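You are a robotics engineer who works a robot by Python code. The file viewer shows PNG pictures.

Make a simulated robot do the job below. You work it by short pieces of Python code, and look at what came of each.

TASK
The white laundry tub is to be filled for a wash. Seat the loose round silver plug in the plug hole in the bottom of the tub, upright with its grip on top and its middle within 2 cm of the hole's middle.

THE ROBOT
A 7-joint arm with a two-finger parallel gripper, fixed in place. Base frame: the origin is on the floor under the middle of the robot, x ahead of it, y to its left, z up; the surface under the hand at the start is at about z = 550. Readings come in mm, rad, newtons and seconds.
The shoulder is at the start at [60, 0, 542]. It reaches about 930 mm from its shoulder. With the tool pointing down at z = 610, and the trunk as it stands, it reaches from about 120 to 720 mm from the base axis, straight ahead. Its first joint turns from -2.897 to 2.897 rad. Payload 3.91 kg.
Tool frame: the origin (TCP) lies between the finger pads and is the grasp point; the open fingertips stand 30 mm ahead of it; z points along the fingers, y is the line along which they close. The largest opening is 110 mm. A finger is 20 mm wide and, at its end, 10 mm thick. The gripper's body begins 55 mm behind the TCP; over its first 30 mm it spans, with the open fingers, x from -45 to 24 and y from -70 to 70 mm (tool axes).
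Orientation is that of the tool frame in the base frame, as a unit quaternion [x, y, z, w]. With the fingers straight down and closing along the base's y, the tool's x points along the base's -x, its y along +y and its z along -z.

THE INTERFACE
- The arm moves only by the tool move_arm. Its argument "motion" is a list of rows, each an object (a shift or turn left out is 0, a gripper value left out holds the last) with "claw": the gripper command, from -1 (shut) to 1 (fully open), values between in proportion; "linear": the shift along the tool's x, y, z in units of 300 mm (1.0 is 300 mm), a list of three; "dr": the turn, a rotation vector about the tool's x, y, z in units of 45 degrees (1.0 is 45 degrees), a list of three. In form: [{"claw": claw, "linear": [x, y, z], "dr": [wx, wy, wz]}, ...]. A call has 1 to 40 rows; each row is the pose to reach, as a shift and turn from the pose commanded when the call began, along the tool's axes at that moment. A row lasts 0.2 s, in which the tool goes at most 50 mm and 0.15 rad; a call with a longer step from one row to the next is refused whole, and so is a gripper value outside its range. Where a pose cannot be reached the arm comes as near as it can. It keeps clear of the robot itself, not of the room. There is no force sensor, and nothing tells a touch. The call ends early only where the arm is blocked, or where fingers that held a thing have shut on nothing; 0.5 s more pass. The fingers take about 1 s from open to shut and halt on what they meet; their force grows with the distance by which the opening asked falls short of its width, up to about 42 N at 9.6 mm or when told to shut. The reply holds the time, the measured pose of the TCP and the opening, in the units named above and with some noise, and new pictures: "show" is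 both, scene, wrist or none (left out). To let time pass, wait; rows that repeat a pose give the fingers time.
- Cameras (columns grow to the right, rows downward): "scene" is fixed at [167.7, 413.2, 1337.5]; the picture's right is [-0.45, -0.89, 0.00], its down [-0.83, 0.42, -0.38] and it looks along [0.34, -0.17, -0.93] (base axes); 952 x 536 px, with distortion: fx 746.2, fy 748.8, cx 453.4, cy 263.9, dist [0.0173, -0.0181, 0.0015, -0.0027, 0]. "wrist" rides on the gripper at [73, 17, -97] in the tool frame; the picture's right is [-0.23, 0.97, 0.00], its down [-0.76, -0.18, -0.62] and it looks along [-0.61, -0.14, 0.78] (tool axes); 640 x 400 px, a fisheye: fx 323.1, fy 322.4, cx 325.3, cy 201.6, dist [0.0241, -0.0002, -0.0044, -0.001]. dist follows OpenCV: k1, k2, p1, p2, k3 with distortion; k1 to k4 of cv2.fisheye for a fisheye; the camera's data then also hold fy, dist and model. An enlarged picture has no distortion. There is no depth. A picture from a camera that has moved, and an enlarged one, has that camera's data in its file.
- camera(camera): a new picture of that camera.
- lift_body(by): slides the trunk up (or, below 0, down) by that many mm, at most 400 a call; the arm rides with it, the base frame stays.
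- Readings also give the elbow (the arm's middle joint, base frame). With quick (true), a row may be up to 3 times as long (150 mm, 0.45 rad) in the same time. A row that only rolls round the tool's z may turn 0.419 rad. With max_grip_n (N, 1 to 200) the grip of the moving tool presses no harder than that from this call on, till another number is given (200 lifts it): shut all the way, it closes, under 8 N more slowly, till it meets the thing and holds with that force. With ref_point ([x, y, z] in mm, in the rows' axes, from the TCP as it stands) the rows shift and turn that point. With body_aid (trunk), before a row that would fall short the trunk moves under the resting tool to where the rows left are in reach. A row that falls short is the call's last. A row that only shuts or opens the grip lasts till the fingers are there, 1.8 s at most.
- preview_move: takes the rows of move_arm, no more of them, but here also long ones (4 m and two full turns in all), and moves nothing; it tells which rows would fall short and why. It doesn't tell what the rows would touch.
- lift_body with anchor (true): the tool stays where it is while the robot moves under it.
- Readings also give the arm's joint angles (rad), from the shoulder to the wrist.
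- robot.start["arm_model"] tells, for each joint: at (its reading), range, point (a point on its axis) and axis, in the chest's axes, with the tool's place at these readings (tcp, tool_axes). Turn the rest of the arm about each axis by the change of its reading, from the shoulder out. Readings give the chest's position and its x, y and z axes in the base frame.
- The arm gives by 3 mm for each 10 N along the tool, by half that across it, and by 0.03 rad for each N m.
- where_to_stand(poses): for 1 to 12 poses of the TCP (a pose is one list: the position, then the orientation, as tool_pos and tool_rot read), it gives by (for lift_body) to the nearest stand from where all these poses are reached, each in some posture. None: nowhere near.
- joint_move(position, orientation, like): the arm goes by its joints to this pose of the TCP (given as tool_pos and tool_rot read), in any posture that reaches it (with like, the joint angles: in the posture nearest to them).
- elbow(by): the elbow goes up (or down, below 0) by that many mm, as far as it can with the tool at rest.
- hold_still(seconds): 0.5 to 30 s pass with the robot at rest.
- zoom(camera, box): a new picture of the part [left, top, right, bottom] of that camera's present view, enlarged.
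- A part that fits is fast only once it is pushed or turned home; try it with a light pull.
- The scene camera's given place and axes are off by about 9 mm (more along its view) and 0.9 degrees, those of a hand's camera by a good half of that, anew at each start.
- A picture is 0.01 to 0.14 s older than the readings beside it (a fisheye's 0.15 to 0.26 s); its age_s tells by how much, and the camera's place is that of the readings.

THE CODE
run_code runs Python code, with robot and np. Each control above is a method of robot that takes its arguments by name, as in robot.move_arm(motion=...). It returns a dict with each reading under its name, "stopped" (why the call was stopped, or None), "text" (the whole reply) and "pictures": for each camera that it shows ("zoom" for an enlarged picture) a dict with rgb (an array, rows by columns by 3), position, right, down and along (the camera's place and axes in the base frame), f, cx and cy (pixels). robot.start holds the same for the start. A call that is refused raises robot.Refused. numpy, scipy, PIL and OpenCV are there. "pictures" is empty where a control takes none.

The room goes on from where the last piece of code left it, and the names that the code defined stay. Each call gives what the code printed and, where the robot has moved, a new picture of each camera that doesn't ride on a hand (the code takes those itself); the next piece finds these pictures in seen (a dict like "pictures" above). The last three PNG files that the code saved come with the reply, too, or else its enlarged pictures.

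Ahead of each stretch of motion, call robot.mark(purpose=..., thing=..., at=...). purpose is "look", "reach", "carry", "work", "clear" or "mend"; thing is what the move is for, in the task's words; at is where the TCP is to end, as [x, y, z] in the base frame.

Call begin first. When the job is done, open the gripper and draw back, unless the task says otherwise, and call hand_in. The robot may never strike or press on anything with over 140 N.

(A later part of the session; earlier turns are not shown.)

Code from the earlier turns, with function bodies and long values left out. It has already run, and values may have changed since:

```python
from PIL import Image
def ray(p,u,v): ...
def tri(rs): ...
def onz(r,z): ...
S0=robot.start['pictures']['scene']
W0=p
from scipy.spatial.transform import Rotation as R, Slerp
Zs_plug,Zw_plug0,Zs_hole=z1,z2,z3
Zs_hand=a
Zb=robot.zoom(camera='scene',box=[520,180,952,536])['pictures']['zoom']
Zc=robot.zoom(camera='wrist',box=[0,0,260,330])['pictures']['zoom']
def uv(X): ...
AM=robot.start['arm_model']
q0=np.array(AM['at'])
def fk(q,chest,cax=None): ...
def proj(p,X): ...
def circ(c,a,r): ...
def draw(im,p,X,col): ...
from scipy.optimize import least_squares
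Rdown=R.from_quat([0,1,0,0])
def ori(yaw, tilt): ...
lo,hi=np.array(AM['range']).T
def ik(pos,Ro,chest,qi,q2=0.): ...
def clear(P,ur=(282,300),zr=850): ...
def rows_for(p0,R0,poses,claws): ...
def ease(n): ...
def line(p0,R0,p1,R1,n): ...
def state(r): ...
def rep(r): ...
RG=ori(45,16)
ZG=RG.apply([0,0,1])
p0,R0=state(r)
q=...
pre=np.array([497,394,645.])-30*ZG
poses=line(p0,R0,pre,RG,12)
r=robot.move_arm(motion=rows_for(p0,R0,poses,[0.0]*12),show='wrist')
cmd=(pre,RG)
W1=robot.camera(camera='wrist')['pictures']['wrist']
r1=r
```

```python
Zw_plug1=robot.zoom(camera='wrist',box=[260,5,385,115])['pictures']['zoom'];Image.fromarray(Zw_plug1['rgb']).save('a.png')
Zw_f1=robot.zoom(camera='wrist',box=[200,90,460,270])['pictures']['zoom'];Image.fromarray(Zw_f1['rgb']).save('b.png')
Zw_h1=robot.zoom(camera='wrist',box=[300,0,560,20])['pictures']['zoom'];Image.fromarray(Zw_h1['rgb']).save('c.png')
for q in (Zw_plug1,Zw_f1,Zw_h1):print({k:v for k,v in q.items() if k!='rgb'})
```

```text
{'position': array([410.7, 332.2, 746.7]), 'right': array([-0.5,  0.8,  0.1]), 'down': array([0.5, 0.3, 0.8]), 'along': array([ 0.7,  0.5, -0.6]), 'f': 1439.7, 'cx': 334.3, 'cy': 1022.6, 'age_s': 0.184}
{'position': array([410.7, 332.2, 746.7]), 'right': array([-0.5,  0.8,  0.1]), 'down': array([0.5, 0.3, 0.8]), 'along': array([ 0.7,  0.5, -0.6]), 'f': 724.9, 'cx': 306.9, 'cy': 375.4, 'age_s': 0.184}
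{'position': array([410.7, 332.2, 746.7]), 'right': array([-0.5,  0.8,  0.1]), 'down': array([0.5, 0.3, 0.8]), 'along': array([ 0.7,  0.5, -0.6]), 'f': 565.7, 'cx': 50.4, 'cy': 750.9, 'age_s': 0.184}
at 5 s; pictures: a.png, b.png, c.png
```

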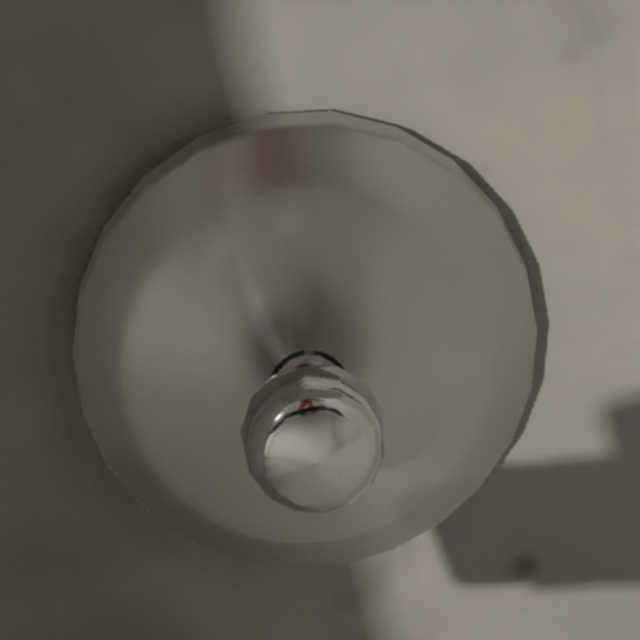

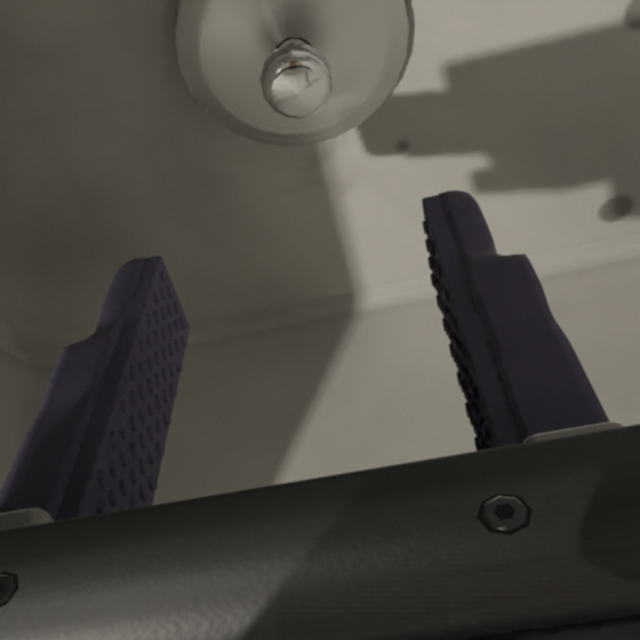

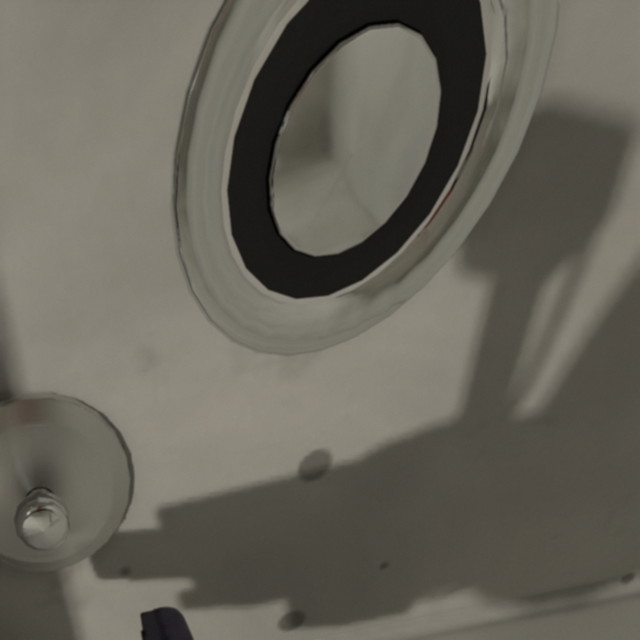

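```python
T0=state(robot.start);T1=state(r1)
obs={
'knob':[(Zs_plug,None,(462,213)),(Zw_plug0,T0,(326,372)),(Zw_plug1,T1,(317,463))],
's5':[(Zs_plug,None,(165,339)),(Zw_plug0,T0,(507,353)),(Zw_plug1,T1,(526,565))],
's3':[(S0,None,(201,341)),(W0,T0,(533,44.3)),(Zw_h1,T1,(292,620))],
's4':[(Zs_hole,None,(65,153)),(W0,T0,(496.7,6.5)),(Zw_h1,T1,(315,465))],
's6':[(S0,None,(204.7,379.5)),(W0,T0,(539.5,14.7)),(Zw_h1,T1,(384,566))],
's1':[(Zb,None,(203,99)),(W0,T0,(315.3,57.5))],
's2':[(Zb,None,(266,71)),(W0,T0,(274,67.5))],
's7':[(Zb,None,(253,511)),(Zc,T0,(520,9))],
's8':[(Zb,None,(146,241)),(Zc,T0,(528,303))],
's9':[(S0,None,(115,479)),(Zw_h1,T1,(628,578))],
'hole':[(Zs_hole,None,(472,263)),(Zc,T0,(600,272)),(Zw_h1,T1,(342,163))],
}
fing=[(Zw_f1,T1,(161,256),(1,-1,54.3)),(Zw_f1,T1,(189,326),(-1,-1,54.3)),(Zw_f1,T1,(423,198),(1,1,54.3)),
      (W0,T0,(211.2,161.3),(1,-1,109.7)),(W0,T0,(225.2,190.3),(-1,-1,109.7)),(W0,T0,(432.3,115.3),(1,1,109.7))]
for n,o in obs.items():
    w=[ray(p,*px) for p,T,px in o if T is not None]
    if len(w)==2:print(n,tri(w))
for p,T,px,(sx,sy,g) in fing:
    print(px,proj(p,T[0]+T[1].apply([10*sx,sy*g/2,30])))
def cray(p,T,px,c):
    o,d=ray(p,*px)
    if T is None: return o+c[6:9],R.from_rotvec(c[9:12]).apply(d)
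    return o+T[1].apply(c[0:3]),R.from_rotvec(T[1].apply(c[3:6])).apply(d)
def ba(obs,fing):
    names=list(obs)
    x0=np.r_[np.zeros(12),10,30,0,np.concatenate([tri([ray(p,*px) for p,T,px in obs[n]])[0] for n in names])]
    def f(x):
        c=x[:12];res=[c[0:3]/3,c[3:6]/0.006,c[6:9]/7,c[9:12]/0.01,[(x[12]-9.5)/1.5,(x[13]-30)/1,x[14]/1]]
        for i,n in enumerate(names):
            X=x[15+3*i:18+3*i]
            for p,T,px in obs[n]:
                o,d=cray(p,T,px,c);L=np.linalg.norm(X-o);res.append(np.cross(X-o,d)/(0.001*L if T is None else 0.4+0.002*L))
        for p,T,px,(sx,sy,g) in fing:
            X=T[0]+T[1].apply([x[12]*sx,sy*(g/2+x[14]),x[13]]);o,d=cray(p,T,px,c);res.append(np.cross(X-o,d)/0.5)
        return np.concatenate(res)
    s=least_squares(f,x0,x_scale='jac');sd=np.sqrt(np.diag(np.linalg.inv(s.jac.T@s.jac)))
    print('cost',s.cost,'wrist',s.x[:3],np.degrees(s.x[3:6]),'scene',s.x[6:9],np.degrees(s.x[9:12]),s.x[12:15])
    pts={n:s.x[15+3*i:18+3*i] for i,n in enumerate(names)}
    for i,n in enumerate(names):print(n,pts[n],sd[15+3*i:18+3*i])
    return s.x[:12],pts
cal,pts=ba(obs,fing)
```

```text
knob (array([488.7, 387.1, 598.5]), [3.044587862872624, 3.0445878628727465])
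s5 (array([500. , 431.7, 576. ]), [2.060570334955092, 2.060570334955175])
s3 (array([486.1, 514. , 570.1]), [0.17498436017954302, 0.1749843601794808])
s4 (array([435.2, 455.9, 582.6]), [1.660885923840319, 1.6608859238403577])
s6 (array([449.1, 526.1, 567.5]), [1.64845321520504, 1.648453215205071])
hole (array([383.5, 426.9, 524.5]), [5.450120264065711, 5.4501202640657045])
(161, 256) [[158.2 254.4]]
(189, 326) [[191.1 335.1]]
(423, 198) [[433.2 196. ]]
(211.2, 161.3) [[207.6 164. ]]
(225.2, 190.3) [[223.8 196.3]]
(432.3, 115.3) [[442.1 115.4]]
cost 18.117787229838132 wrist [ 4.1  0.3 -8.6] [-0.7 -0.3 -0.1] scene [-0.9 -3.4 -5.5] [-0.5  0.2  0.1] [ 9.2 30.4  0.4]
knob [497.6 400.2 576.4] [2.  1.8 4.2]
s5 [510.7 452.6 549.2] [1.8 2.2 3.9]
s3 [492.5 542.9 549.3] [1.4 2.9 3.2]
s4 [437.3 485.9 548.8] [1.1 2.4 3.4]
s6 [450.3 553.3 550.1] [1.1 2.9 3. ]
s1 [470.6 240.5 543.3] [3.2 1.8 9.7]
s2 [471.  185.6 540.5] [ 4.   3.2 12.7]
s7 [190.  345.6 542.1] [2.1 1.7 5.2]
s8 [388.2 328.4 545.1] [1.5 1.4 5.8]
s9 [393.7 666.1 552. ] [1.3 3.6 2.6]
hole [380.9 422.9 547.8] [1.  1.8 3.6]
at 5 s; pictures: none, as the robot has not moved
```

```python
WA=np.array([[-0.23,0.97,0],[-0.76,-0.18,-0.62],[-0.61,-0.14,0.78]]);SA=np.array([S0['right'],S0['down'],S0['along']])
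def cray(p,T,px,c,dT=None):
    o,d=ray(p,*px)
    if T is None: return o+c[6:9],R.from_rotvec(c[9:12]).apply(d)
    e=np.zeros(6) if dT is None else dT.get(id(T),np.zeros(6))
    o=o+T[1].apply(c[0:3]);d=R.from_rotvec(T[1].apply(c[3:6])).apply(d);Re=R.from_rotvec(e[3:])
    return T[0]+e[:3]+Re.apply(o-T[0]),Re.apply(d)
def ba(obs,fing,Ts,show=True):
    names=list(obs);k=16+6*len(Ts)
    x0=np.r_[np.zeros(12),10,30,0,550,np.zeros(6*len(Ts)),np.concatenate([tri([ray(p,*px) for p,T,px in obs[n]])[0] for n in names])]
    def f(x,pr=False):
        c=x[:12];res=[WA@c[0:3]/[2.5,2.5,6],c[3:6]/0.006,SA@c[6:9]/[4.5,4.5,10],c[9:12]/0.01,[(x[12]-9.5)/1.5,(x[13]-30)/1,x[14]/1,(x[15]-550)/5]]
        dT={id(T):x[16+6*i:22+6*i] for i,T in enumerate(Ts)}
        for e in dT.values():res+= [e[:3]/0.6,e[3:]/0.003]
        for i,n in enumerate(names):
            X=x[k+3*i:k+3+3*i]
            if n[0]=='s':res.append([(X[2]-x[15])/1.5])
            for p,T,px in obs[n]:
                o,d=cray(p,T,px,c,dT);L=np.linalg.norm(X-o);res.append(np.cross(X-o,d)/(0.001*L if T is None else 0.2+0.0015*L))
                if pr:print(n,round(np.linalg.norm(np.cross(X-o,d)),2),end='; ')
        for p,T,px,(sx,sy,g) in fing:
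            X=T[0]+T[1].apply([x[12]*sx,sy*(g/2+x[14]),x[13]]);o,d=cray(p,T,px,c);res.append(np.cross(X-o,d)/0.5)
            if pr:print('f',round(np.linalg.norm(np.cross(X-o,d)),2),end='; ')
        return np.concatenate(res)
    s=least_squares(f,x0,x_scale='jac');sd=np.sqrt(np.diag(np.linalg.inv(s.jac.T@s.jac)));f(s.x,True)
    print('\ncost',s.cost,'wrist',s.x[:3],np.degrees(s.x[3:6]),'scene',s.x[6:9],np.degrees(s.x[9:12]),s.x[12:16])
    pts={n:s.x[k+3*i:k+3+3*i] for i,n in enumerate(names)}
    for i,n in enumerate(names):print(n,pts[n],sd[k+3*i:k+3+3*i])
    return s.x[:12],{id(T):s.x[16+6*i:22+6*i] for i,T in enumerate(Ts)},pts
cal,dT,pts=ba(obs,fing,[T0,T1])
def circle_on_axis(views,ax):
    rs=[cray(p,T,px,cal,dT) for p,T,L in views for px in L]
    s=least_squares(lambda x:[np.linalg.norm(onz(r_,x[1])[:2]-ax[:2])-x[0] for r_ in rs],[20,560]);return s.x,np.abs(s.fun).max()
K_=pts['knob']
print('outer dark',circle_on_axis([(Zw_plug1,T1,[(335,109),(406,126),(466,161),(512,209),(541,264),(549,325),(543,383),(523,437)])],K_))
print('outer top',circle_on_axis([(Zw_plug1,T1,[(333,125),(460,170),(527,270),(538,330),(532,390),(430,530),(330,565),(190,540),(110,470),(73,350),(100,240),(195,155)])],K_))
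print('bevel',circle_on_axis([(Zw_plug1,T1,[(120,375),(135,300),(170,255),(300,185),(410,225),(140,450),(200,510),(280,540),(350,540),(440,495)])],K_))
print('stem base',circle_on_axis([(Zw_plug1,T1,[(273,373),(287,356),(307,351),(327,355),(343,367)])],K_))
print('head wide',circle_on_axis([(Zw_plug1,T1,[(241,432),(249,401),(271,377),(303,365),(338,368),(366,387),(382,414)])],K_))
print('head top',circle_on_axis([(Zw_plug1,T1,[(263,460),(270,485),(300,510),(330,511),(360,494),(378,465),(372,430),(345,402),(310,398),(275,420)])],K_))
print('scene outer',circle_on_axis([(Zs_plug,None,[(279,290),(300,190),(370,112),(490,80),(620,120),(690,250),(655,365),(560,448),(470,464),(350,420)])],K_))
print('scene bevel',circle_on_axis([(Zs_plug,None,[(316,280),(335,200),(400,130),(490,108),(600,155),(644,275),(620,345)])],K_))
def circle_free(views,x0):
    rs=[cray(p,T,px,cal,dT) for p,T,L in views for px in L]
    s=least_squares(lambda x:[np.linalg.norm(onz(r_,x[2])[:2]-x[:2])-x[3] for r_ in rs],x0);return s.x,np.abs(s.fun).max()
print('flange',circle_free([(Zs_hole,None,[(242,290),(265,185),(360,78),(480,44),(620,90),(707,240),(680,375),(590,470),(465,502),(330,455)]),(Zw_h1,T1,[(222,5),(187,95),(174,200),(192,295),(260,352),(320,350),(400,308),(480,222),(540,100),(558,15)])],[380,423,550,45]))
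print('black',circle_free([(Zs_hole,None,[(317,265),(350,175),(440,120),(485,114),(575,148),(633,270),(600,362),(510,417),(465,424),(372,390)]),(Zw_h1,T1,[(305,3),(257,75),(230,175),(232,235),(270,288),(300,298),(345,288),(420,230),(472,125),(485,50)])],[380,423,550,30]))
print('centre',circle_free([(Zs_hole,None,[(370,265),(392,205),(480,164),(540,187),(579,268),(555,328),(467,367),(407,345)]),(Zw_h1,T1,[(395,23),(335,48),(285,120),(271,190),(290,245),(320,256),(375,235),(425,160),(441,90),(425,38)])],[380,423,550,20]))
```

```text
knob 0.21; knob 0.53; knob 0.21; s5 0.12; s5 0.55; s5 0.21; s3 0.22; s3 0.82; s3 0.27; s4 0.18; s4 0.72; s4 0.34; s6 0.13; s6 0.37; s6 0.27; s1 0.21; s1 0.19; s2 0.31; s2 0.28; s7 0.61; s7 0.82; s8 0.15; s8 0.15; s9 0.24; s9 0.27; hole 0.58; hole 2.79; hole 0.94; f 0.66; f 0.47; f 0.45; f 0.73; f 0.5; f 0.3; 
cost 19.473057090119923 wrist [  4.1   1.8 -10. ] [-0.3 -0.1  0. ] scene [ 0.2 -2.3 -5.4] [-0.7  0.2  0.2] [  9.4  30.1   0.8 548.4]
knob [497.4 399.3 576. ] [1.8 1.5 3.5]
s5 [510.8 451.8 548.2] [1.7 1.7 2.9]
s3 [492.5 541.9 548.3] [1.6 2.3 2.8]
s4 [436.9 484.8 548.5] [1.3 1.9 2.8]
s6 [450.2 552.5 548.8] [1.5 2.4 2.7]
s1 [469.2 240.2 548.2] [1.6 1.2 3. ]
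s2 [468.8 186.3 548.3] [1.7 1.4 3. ]
s7 [190.5 344.6 547.5] [2.  1.6 3. ]
s8 [387.5 327.4 548.3] [1.3 1.2 3. ]
s9 [393.8 665.7 549.1] [1.7 3.2 2.7]
hole [380.3 421.8 548.5] [1.2 1.6 3.1]
outer dark (array([ 35.6, 552.5]), np.float64(0.44490708748374885))
outer top (array([ 34.1, 553. ]), np.float64(0.4945307200041711))
bevel (array([ 27.2, 556.3]), np.float64(1.0534419191099715))
stem base (array([  5.9, 557.3]), np.float64(0.27362678449108646))
head wide (array([ 10.1, 568.4]), np.float64(0.47505011866673286))
head top (array([  8.5, 574.4]), np.float64(0.8216007854484033))
scene outer (array([ 34.2, 552.2]), np.float64(0.7284528914812682))
scene bevel (array([ 27.3, 555.2]), np.float64(0.9553365301570196))
flange (array([379.1, 421.1, 549.7,  45.6]), np.float64(0.6291290324250554))
black (array([379.3, 421.1, 549.7,  30.8]), np.float64(0.9990336523915921))
centre (array([379.2, 421. , 551.9,  20.4]), np.float64(0.6178914096948809))
at 5 s; pictures: none, as the robot has not moved
```

```python
tip=np.array([498.4,400.3,565.])
g=tip-30*ZG
robot.mark(purpose='reach',thing='silver plug',at=g.tolist())
poses=line(cmd[0],cmd[1],g,RG,7)
r=robot.move_arm(motion=rows_for(cmd[0],cmd[1],poses,[None]*7));rep(r)
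cmd=(g,RG);r2=r;T2=state(r)
print(T2[0]-g,(T2[1]*RG.inv()).as_rotvec(degrees=True))
W2=robot.camera(camera='wrist')['pictures']['wrist']
Zw_plug2=robot.zoom(camera='wrist',box=[225,55,425,235])['pictures']['zoom'];Image.fromarray(Zw_plug2['rgb']).save('a.png')
Zs2=robot.zoom(camera='scene',box=[250,210,430,330])['pictures']['zoom'];Image.fromarray(Zs2['rgb']).save('b.png')
```

```text
t: 7.3
tool_pos: [490.4, 394.4, 595.1]
tool_rot: [-0.378, 0.915, 0.053, 0.128]
finger_gap: 54.3
joint angles: [-0.675, 0.496, 0.079, 1.627, -0.035, 0.738, -0.023]
elbow: [225.3, 136.9, 945.5]
joints allow a turn about the tool's z of: [3.84, -3.665]
trunk travel left (down, up): [-187.0, 3.0]
chest position: [0.6, 2.1, 630.8]
chest axes: [[1.0, 0.0, -0.0018], [0.0, 1.0, -0.003], [0.0018, 0.003, 1.0]]
clear [144.4  29.9  45.5  35.8  53.8]
[-2.2 -0.1  1.3] [-0.   0.1 -0.1]
at 7 s; pictures: scene, a.png, b.png
```

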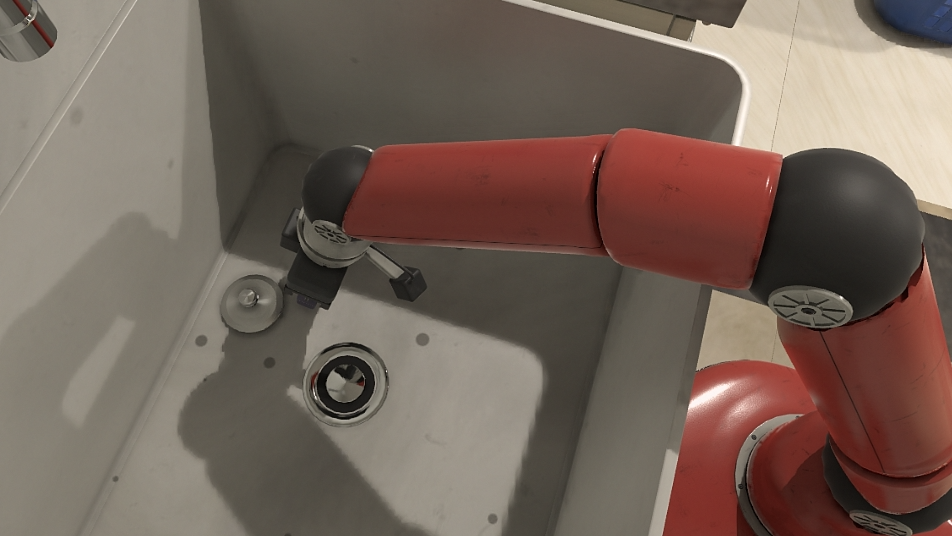

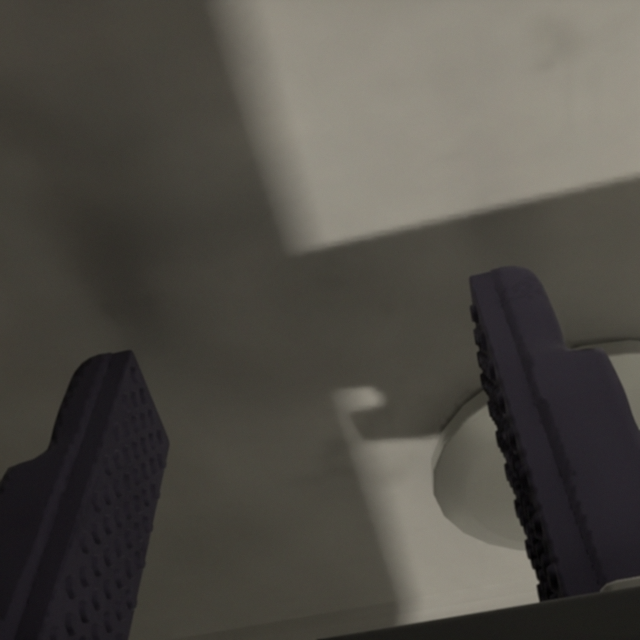

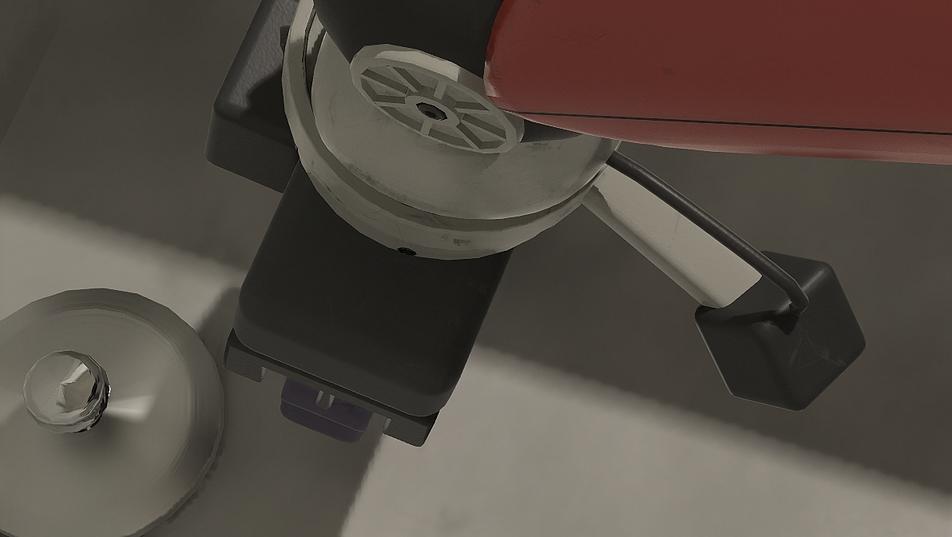

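```python
Image.fromarray(W2['rgb']).resize((1280,800),Image.LANCZOS).save('a.png')
Zw_h2=robot.zoom(camera='wrist',box=[380,0,640,200])['pictures']['zoom'];Image.fromarray(Zw_h2['rgb']).save('b.png')
Zs_plug2=robot.zoom(camera='scene',box=[206,263,296,343])['pictures']['zoom'];Image.fromarray(Zs_plug2['rgb']).save('c.png')
print(r['stopped'])
for n in pts: print(n,proj(W2,pts[n])*2,proj(Zw_h2,pts[n]))
print(fk(r2['joint angles'],r2['chest position'],r2['chest axes'])[2],fk(r1['joint angles'],r1['chest position'],r1['chest axes'])[2])
with np.printoptions(precision=4):
  for W,T in ((W0,T0),(W1,T1),(W2,T2)): print(T[1].inv().apply(W['position']-T[0]),T[1].inv().apply(W['along']),T[1].inv().apply(W['right']))
```

```text
None
knob [[651.6 343.4]] [[ -1.1 613.5]]
s5 [[770.5 354.8]] [[ 54.6 618.6]]
s3 [[979.7 404. ]] [[164.2 641.7]]
s4 [[1024.7  244.1]] [[196.4 556.9]]
s6 [[1083.1  350.9]] [[232.4 612.9]]
s1 [[ 37.5 -67.2]] [[-570.6  203.8]]
s2 [[-99.3 -81.4]] [[-1303.9  -202.1]]
s7 [[ 249.8 1133.6]] [[-473.4 1502.9]]
s8 [[ 625.  -354.5]] [[-24.4 -35.4]]
s9 [[1257.5  365.4]] [[394.6 616.6]]
hole [[1058.9  -58. ]] [[268.4 335.7]]
[490.6 392.9 596.7] [489.5 387.5 675.6]
[ 72.765   17.4533 -96.135 ] [-0.607 -0.142  0.782] [-0.228   0.9736 -0.0002]
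[ 71.9798  17.7121 -96.5263] [-0.6074 -0.1435  0.7813] [-0.2278  0.9737  0.0019]
[ 72.4357  15.8194 -96.6944] [-0.6085 -0.1414  0.7809] [-0.2276  0.9738 -0.0009]
at 7 s; pictures: a.png, b.png, c.png
```

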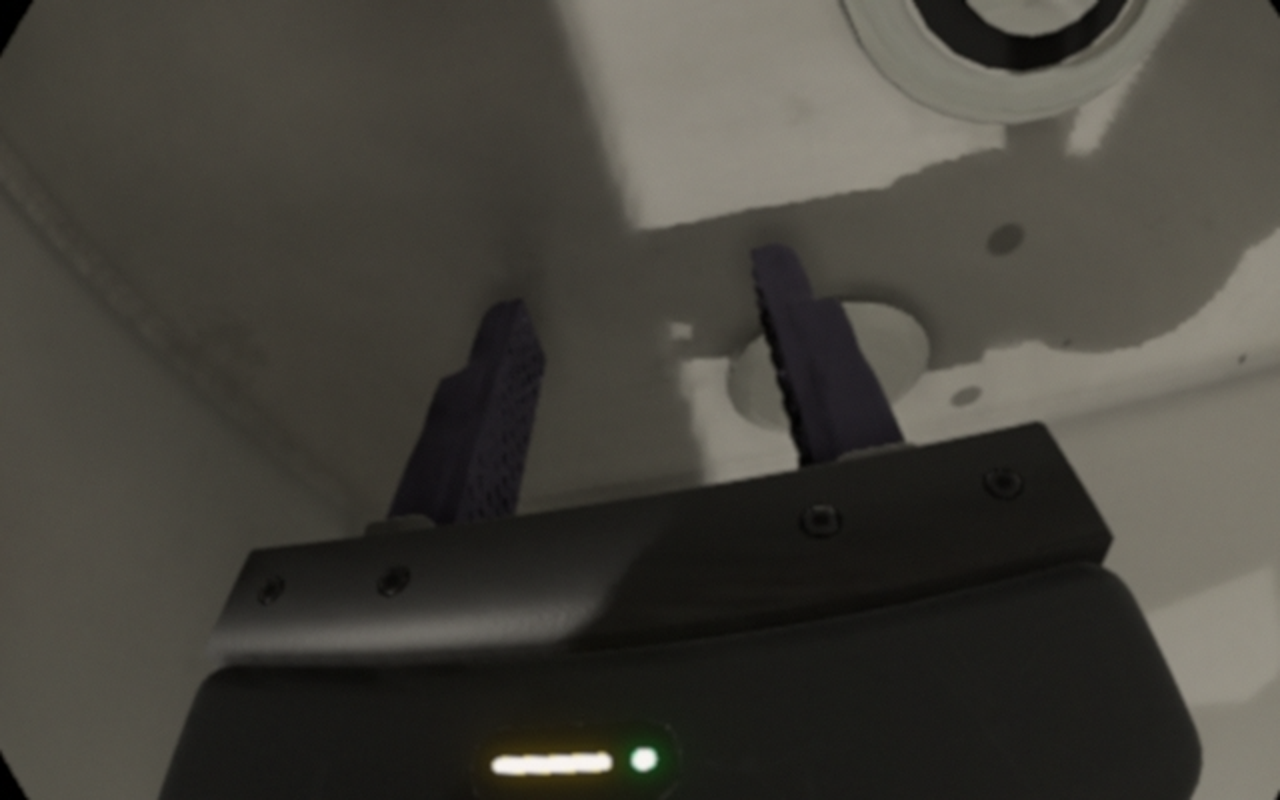

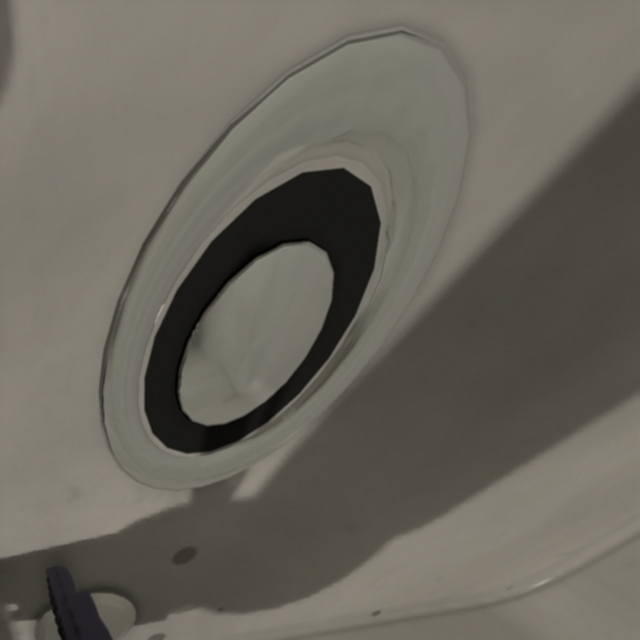

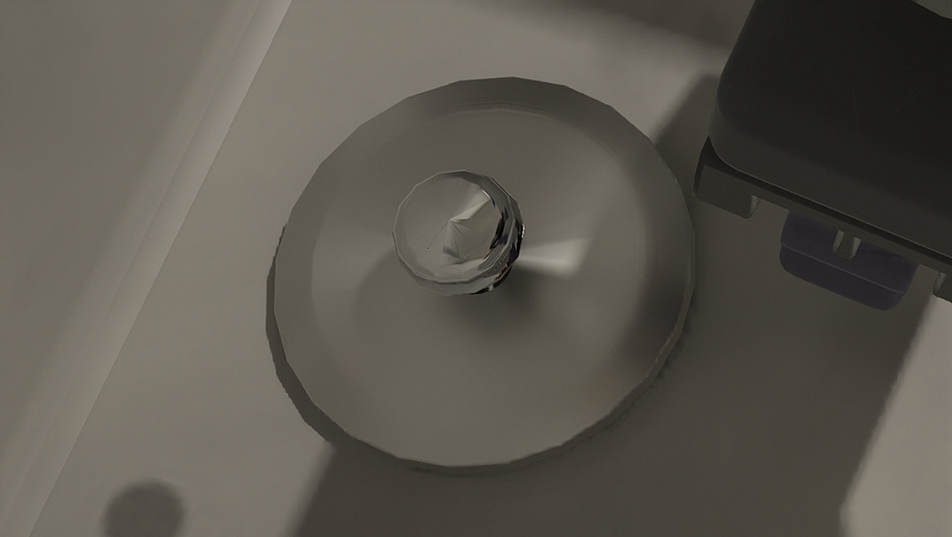

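```python
def ang(a,b):return np.degrees(np.arccos(np.clip(a[1]@b[1],-1,1)))
print(ang(ray(W2,502.2,119.2),ray(Zw_h2,185,555)),ang(ray(W2,620.7,179.2),ray(Zw_h2,377,612)),ang(ray(W1,458.2,57.2),ray(Zw_h1,315,465)),ang(ray(W1,366,102),ray(Zw_plug1,526,565)))
obs['s4']+=[(W2,T2,(502.2,119.2))];obs['s3']+=[(W2,T2,(482.3,197.8))];obs['s6']+=[(W2,T2,(533.2,171.2))];obs['s9']+=[(W2,T2,(620.7,179.2))]
for n in ('s3','s4','s6','s9'):
    print(n,tri([ray(p,*px) for p,T,px in obs[n][-2:]]))
print('smudge',tri([ray(Zw_h1,148,358),ray(Zw_h2,73,493)]))
ob2={k:v for k,v in obs.items() if k!='hole'}
cal,dT,pts=ba(ob2,fing,[T0,T1,T2])
print('flange',circle_free([(Zw_h2,T2,[(405,25),(285,75),(180,188),(118,300),(100,400),(125,470),(180,490),(290,440),(400,325),(465,160),(466,85)]),(Zw_h1,T1,[(222,5),(187,95),(174,200),(192,295),(260,352),(320,350),(400,308),(480,222),(540,100),(558,15)])],[380,423,550,45]))
print('black',circle_free([(Zw_h2,T2,[(343,169),(303,174),(215,240),(160,325),(145,405),(165,445),(200,454),(270,415),(340,335),(380,230),(371,187)]),(Zw_h1,T1,[(305,3),(257,75),(230,175),(232,235),(270,288),(300,298),(345,288),(420,230),(472,125),(485,50)])],[380,423,550,30]))
print('centre',circle_free([(Zw_h2,T2,[(307,240),(255,260),(200,320),(179,380),(190,418),(215,426),(265,403),(310,350),(334,280),(328,252)]),(Zw_h1,T1,[(395,23),(335,48),(285,120),(271,190),(290,245),(320,256),(375,235),(425,160),(441,90),(425,38)])],[380,423,550,20]))
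a=robot.zoom(camera='wrist',box=[340,120,490,240])['pictures']['zoom'];Zw_p2b=a
def boost(im,g=2.0): return np.clip(255*(im/255.*g)**0.8,0,255).astype(np.uint8)
Image.fromarray(boost(a['rgb'])).save('a.png')
a=robot.zoom(camera='wrist',box=[190,90,330,250])['pictures']['zoom'];Zw_lf=a
Image.fromarray(boost(a['rgb'],2.8)).save('b.png')
Image.fromarray(boost(Zs_hand['rgb'],1.8)).save('c.png')
```

```text
0.20716142197956344 0.11811389701640795 0.12534769139443755 0.18540002249829088
s3 (array([499.5, 546.7, 538.4]), [0.40445023006706615, 0.40445023006706315])
s4 (array([443.1, 489.7, 537.9]), [0.8898358533011665, 0.8898358533011163])
s6 (array([456.2, 556.8, 539.2]), [0.9750234231873312, 0.9750234231872699])
s9 (array([399.7, 667.7, 540.6]), [0.7759221429192374, 0.7759221429191899])
smudge (array([449.8, 412.3, 534. ]), [0.7899585213290742, 0.7899585213290302])
knob 0.22; knob 0.5; knob 0.22; s5 0.26; s5 0.2; s5 0.12; s3 0.22; s3 0.34; s3 0.25; s3 0.24; s4 0.12; s4 0.27; s4 0.36; s4 0.24; s6 0.3; s6 0.22; s6 0.27; s6 0.26; s1 0.06; s1 0.05; s2 0.17; s2 0.15; s7 0.37; s7 0.5; s8 0.14; s8 0.14; s9 0.15; s9 0.21; s9 0.16; f 0.65; f 0.44; f 0.44; f 0.69; f 0.48; f 0.4; 
cost 10.68679252861929 wrist [ 3.4  1.4 -9.3] [-0.3  0.1 -0. ] scene [ 1.5 -3.5 -9. ] [-0.7  0.3  0.2] [  9.3  30.3   0.5 550.3]
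knob [495.1 397.7 579.8] [1.7 1.5 3.3]
s5 [508.9 449.9 550.6] [1.5 1.6 2.4]
s3 [491.  539.3 550. ] [1.4 2.2 2.1]
s4 [435.9 482.8 550.3] [1.1 1.8 2.2]
s6 [448.9 549.9 550.5] [1.2 2.2 2.1]
s1 [467.6 240.  550.2] [1.5 1.1 2.5]
s2 [467.2 186.4 550.2] [1.6 1.3 2.5]
s7 [190.9 343.6 549.9] [1.8 1.6 2.5]
s8 [386.5 326.5 550.4] [1.3 1.2 2.5]
s9 [393.2 662.2 550.6] [1.5 2.9 2.1]
flange (array([379.3, 418.9, 553.5,  44.6]), np.float64(1.1889722307130342))
black (array([379. , 419.9, 550.7,  30.4]), np.float64(1.350392960683699))
centre (array([379.6, 418.4, 556.1,  19.9]), np.float64(0.8500895688287855))
at 7 s; pictures: a.png, b.png, c.png
```

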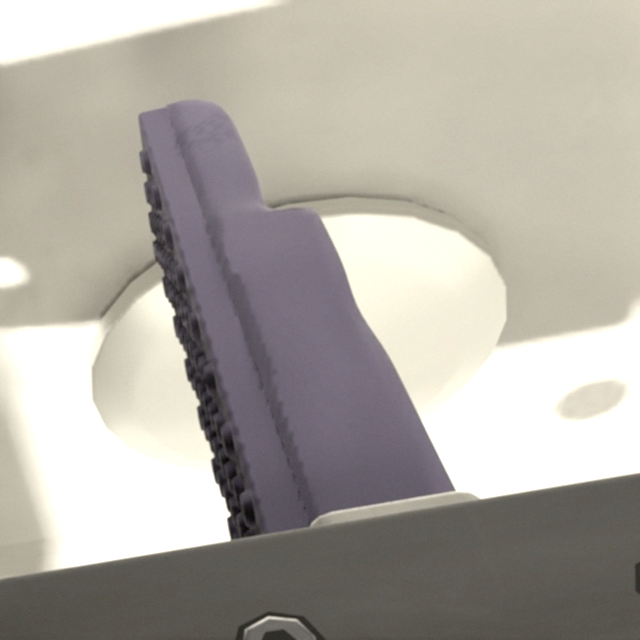

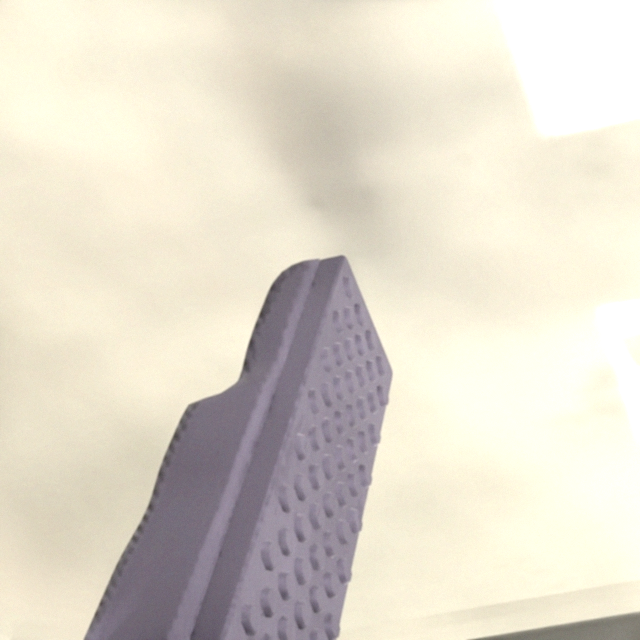

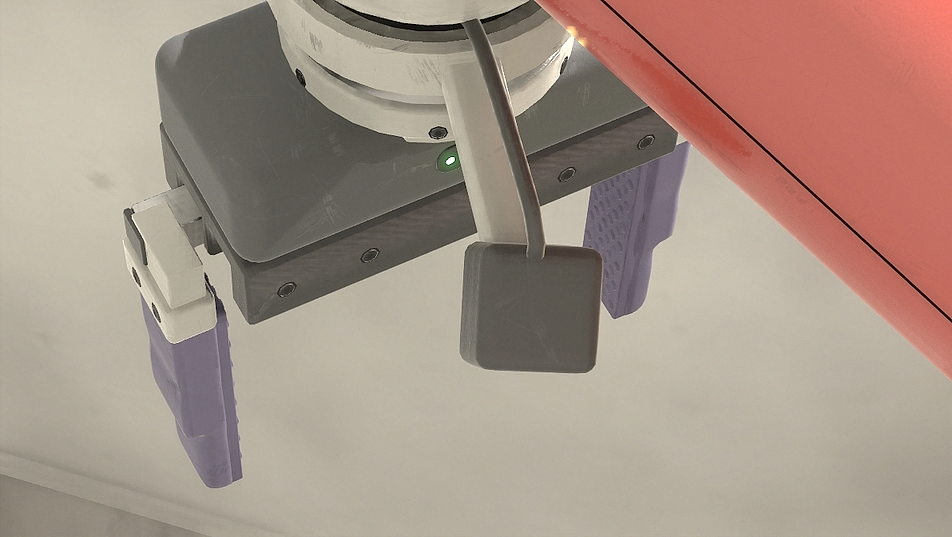

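```python
S2=seen['scene']
def centroid(p,u,v,rad):
    g_=p['rgb'].astype(float).mean(2)
    for _ in range(3):
        yy,xx=np.mgrid[:g_.shape[0],:g_.shape[1]];d=np.hypot(xx-u,yy-v)
        bg=np.median(g_[(d>rad)&(d<rad*1.3+1)]);w=np.clip(bg-g_,0,None)*(d<=rad);w=np.clip(w-0.3*w.max(),0,None)
        u,v=(w*xx).sum()/w.sum(),(w*yy).sum()/w.sum()
    return round(float(u),2),round(float(v),2)
size={'s1':7,'s2':4,'s3':8,'s4':8,'s5':3,'s6':3,'s7':6,'s8':9,'s9':4}
ob3={}
for n,o in ob2.items():
    if n=='knob':ob3[n]=o;continue
    ob3[n]=[]
    for p,T,px in o:
        dep=(pts[n]-p['position'])@p['along'] if p.get('model')!='fisheye' else np.linalg.norm(pts[n]-p['position'])
        rad=max(3,size[n]*1.3*p['f']/dep+1);c=centroid(p,*px,rad);ok=np.hypot(c[0]-px[0],c[1]-px[1])<max(1,rad*.12)
        print(n,px,c,ok);ob3[n].append((p,T,c if ok else px))
toolobs={'a':[(W0,T0,(135.3,294.8)),(Zs_hand,T0,(646,142))],'b':[(W0,T0,(196.3,289.8)),(Zs_hand,T0,(567.5,174))],
 'c':[(Zw_f1,T1,(504,513)),(Zs_hand,T0,(369,255))],'d':[(W0,T0,(501.3,241.3)),(Zs_hand,T0,(287,289))],'led':[(W0,T0,(321.3,379.3)),(Zs_hand,T0,(450,160))]}
sf=[(Zs_hand,T0,(242,478),(1,1,109.7)),(Zs_hand,T0,(617,319),(1,-1,109.7))]
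caps=[(S0,robot.start,(819.5,344.5)),(S2,r1,(873,317)),(S2,r2,(809,310))]
def ba2(obs,fing,Ts):
    names=list(obs);tn=list(toolobs);k0=17+6*len(Ts);k=k0+3*len(tn)
    x0=np.r_[np.zeros(12),10,30,0,550,48,np.zeros(6*len(Ts)),np.tile([24,0,-65],len(tn)),np.concatenate([tri([ray(p,*px) for p,T,px in obs[n]])[0] for n in names])]
    def f(x,pr=False):
        c=x[:12];res=[WA@c[0:3]/[2.5,2.5,6],c[3:6]/0.006,SA@c[6:9]/[4.5,4.5,10],c[9:12]/0.01,[(x[12]-9.5)/1.5,(x[13]-30)/1,x[14]/1,(x[15]-550)/5,(x[16]-48)/6]]
        dT={id(T):x[17+6*i:23+6*i] for i,T in enumerate(Ts)}
        def add(n,X,o,d,s):
            res.append(np.cross(X-o,d)/s)
            if pr:print(n,round(np.linalg.norm(np.cross(X-o,d)),2),end='; ')
        for e in dT.values():res+= [e[:3]/0.6,e[3:]/0.003]
        for i,n in enumerate(names):
            X=x[k+3*i:k+3+3*i]
            if n[0]=='s':res.append([(X[2]-x[15])/0.7])
            for p,T,px in obs[n]:
                o,d=cray(p,T,px,c,dT);L=np.linalg.norm(X-o);add(n,X,o,d,(0.0007*L if T is None else 0.15+0.001*L))
        for p,T,px,(sx,sy,g) in fing: add('f',T[0]+T[1].apply([x[12]*sx,sy*(g/2+x[14]),x[13]]),*cray(p,T,px,c),0.6)
        for p,T,px,(sx,sy,g) in sf: add('sf',T[0]+T[1].apply([x[12]*sx,sy*(g/2+x[14]),x[13]]),*cray(p,None,px,c),0.8)
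        for i,n in enumerate(tn):
            for j,(p,T,px) in enumerate(toolobs[n]): add(n,T[0]+T[1].apply(x[k0+3*i:k0+3*i+3]),*cray(p,T if j==0 else None,px,c),0.6)
        tp=x[k0:k].reshape(-1,3);res+=[(tp[:4,0]-24)/1.5,(tp[0]-tp[3]*[1,-1,1])/0.6,(tp[1]-tp[2]*[1,-1,1])/0.6]
        for p,rr,px in caps:
            A=fk(rr['joint angles'],rr['chest position'],rr['chest axes'])[1];add('cap',np.array(rr['elbow'])+A[3]*x[16],*cray(p,None,px,c),2.0)
        return np.concatenate(res)
    s=least_squares(f,x0,x_scale='jac');sd=np.sqrt(np.diag(np.linalg.inv(s.jac.T@s.jac)));f(s.x,True)
    print('\ncost',s.cost,'wrist',s.x[:3],np.degrees(s.x[3:6]),'scene',s.x[6:9],np.degrees(s.x[9:12]),s.x[12:17],s.x[k0:k])
    pts={n:s.x[k+3*i:k+3+3*i] for i,n in enumerate(names)}
    for i,n in enumerate(names):print(n,pts[n],sd[k+3*i:k+3+3*i])
    return s.x[:12],{id(T):s.x[17+6*i:23+6*i] for i,T in enumerate(Ts)},pts
cal,dT,pts=ba2(ob3,fing,[T0,T1,T2])
K_=pts['knob']
print('outer dark',circle_on_axis([(Zw_plug1,T1,[(335,109),(406,126),(466,161),(512,209),(541,264),(549,325),(543,383),(523,437)])],K_))
print('outer top',circle_on_axis([(Zw_plug1,T1,[(333,125),(460,170),(527,270),(538,330),(532,390),(430,530),(330,565),(190,540),(110,470),(73,350),(100,240),(195,155)])],K_))
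print('bevel',circle_on_axis([(Zw_plug1,T1,[(120,375),(135,300),(170,255),(300,185),(410,225),(140,450),(200,510),(280,540),(350,540),(440,495)])],K_))
print('stem base',circle_on_axis([(Zw_plug1,T1,[(273,373),(287,356),(307,351),(327,355),(343,367)])],K_))
print('head wide',circle_on_axis([(Zw_plug1,T1,[(241,432),(249,401),(271,377),(303,365),(338,368),(366,387),(382,414)])],K_))
K2=onz(cray(Zs_plug2,None,(449,222),cal),K_[2]);print('new knob',K2,uv(K2))
print('new outer',circle_free([(Zs_plug2,None,[(275,300),(290,210),(345,135),(455,80),(512,76),(612,107),(680,185),(695,280),(655,380),(570,445),(460,467),(355,440),(285,350)]),(Zw_p2b,T2,[(93,370),(105,425),(180,462),(440,410),(495,350),(507,295),(490,255),(420,217),(340,212),(130,300)])],[510,480,556,34]))
Zrim=robot.zoom(camera='scene',box=[490,0,790,170])['pictures']['zoom'];Image.fromarray(Zrim['rgb']).save('a.png')
Zarm=robot.zoom(camera='scene',box=[560,110,952,536])['pictures']['zoom'];Image.fromarray(Zarm['rgb']).save('b.png')
```

```text
s5 (165, 339) (165.61, 340.13) True
s5 (507, 353) (506.39, 353.26) True
s5 (526, 565) (524.39, 565.89) True
s3 (201, 341) (200.75, 340.35) True
s3 (533, 44.3) (533.09, 44.13) True
s3 (292, 620) (297.41, 617.52) False
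s3 (482.3, 197.8) (482.61, 197.86) True
s4 (65, 153) (64.01, 153.2) True
s4 (496.7, 6.5) (496.69, 6.24) True
s4 (315, 465) (313.04, 475.37) False
s4 (502.2, 119.2) (502.14, 119.48) True
s6 (204.7, 379.5) (204.49, 379.29) True
s6 (539.5, 14.7) (538.85, 14.13) True
s6 (384, 566) (383.45, 565.48) True
s6 (533.2, 171.2) (533.21, 170.56) True
s1 (203, 99) (202.28, 98.49) True
s1 (315.3, 57.5) (315.16, 57.25) True
s2 (266, 71) (265.45, 69.96) False
s2 (274, 67.5) (273.86, 67.53) True
s7 (253, 511) (252.27, 510.75) True
s7 (520, 9) (520.29, 8.37) True
s8 (146, 241) (145.8, 240.8) True
s8 (528, 303) (528.03, 302.88) True
s9 (115, 479) (114.61, 478.95) True
s9 (628, 578) (626.92, 576.71) False
s9 (620.7, 179.2) (620.58, 179.38) True
knob 0.33; knob 0.53; knob 0.33; s5 0.51; s5 0.43; s5 0.08; s3 0.28; s3 0.2; s3 0.32; s3 0.19; s4 0.14; s4 0.14; s4 0.15; s4 0.07; s6 0.51; s6 0.51; s6 0.32; s6 0.34; s1 0.36; s1 0.32; s2 0.19; s2 0.16; s7 0.27; s7 0.35; s8 0.01; s8 0.01; s9 0.13; s9 0.17; s9 0.26; f 0.8; f 0.44; f 0.45; f 0.62; f 0.59; f 0.19; sf 0.32; sf 1.0; a 0.2; a 0.22; b 0.43; b 0.17; c 0.33; c 0.04; d 0.26; d 0.33; led 0.05; led 0.05; cap 2.31; cap 3.95; cap 2.06; 
cost 23.253184340143548 wrist [  4.2   1.9 -12. ] [-0.3  0.2  0. ] scene [-8.2  1.2 -7.6] [-1.  -0.2  0.1] [  9.5  29.8   1.2 550.6  49. ] [ 23.6 -45.9 -64.4  23.5 -25.3 -64.5  23.4  25.4 -64.8  23.6  45.9 -64.4
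  24.1   6.3 -88. ]
knob [494.6 398.3 579. ] [1.2 1.  2.3]
s5 [508.3 450.5 550.6] [1.  1.  1.7]
s3 [490.2 540.4 550.5] [1.1 1.4 1.6]
s4 [434.6 483.8 550.5] [0.9 1.2 1.6]
s6 [447.6 550.9 550.5] [1.  1.4 1.6]
s1 [466.5 239.7 550.6] [1.1 0.8 1.7]
s2 [466.  185.6 550.5] [1.2 0.9 1.7]
s7 [188.2 344.7 550.4] [1.1 1.2 1.7]
s8 [384.9 326.9 550.6] [0.9 0.9 1.7]
s9 [391.7 664.  550.9] [1.2 1.8 1.6]
outer dark (array([ 35.1, 555.9]), np.float64(0.4373551411768659))
outer top (array([ 33.6, 556.5]), np.float64(0.5874524519974784))
bevel (array([ 26.9, 559.7]), np.float64(1.1583827146607817))
stem base (array([  5.8, 560.8]), np.float64(0.32873854704271643))
head wide (array([ 10. , 571.8]), np.float64(0.5699380599953141))
new knob [503.  476.1 579. ] [692.3 -19.  579. ]
new outer (array([503.6, 475.6, 555.5,  34. ]), np.float64(1.0183513214208801))
at 7 s; pictures: a.png, b.png
```

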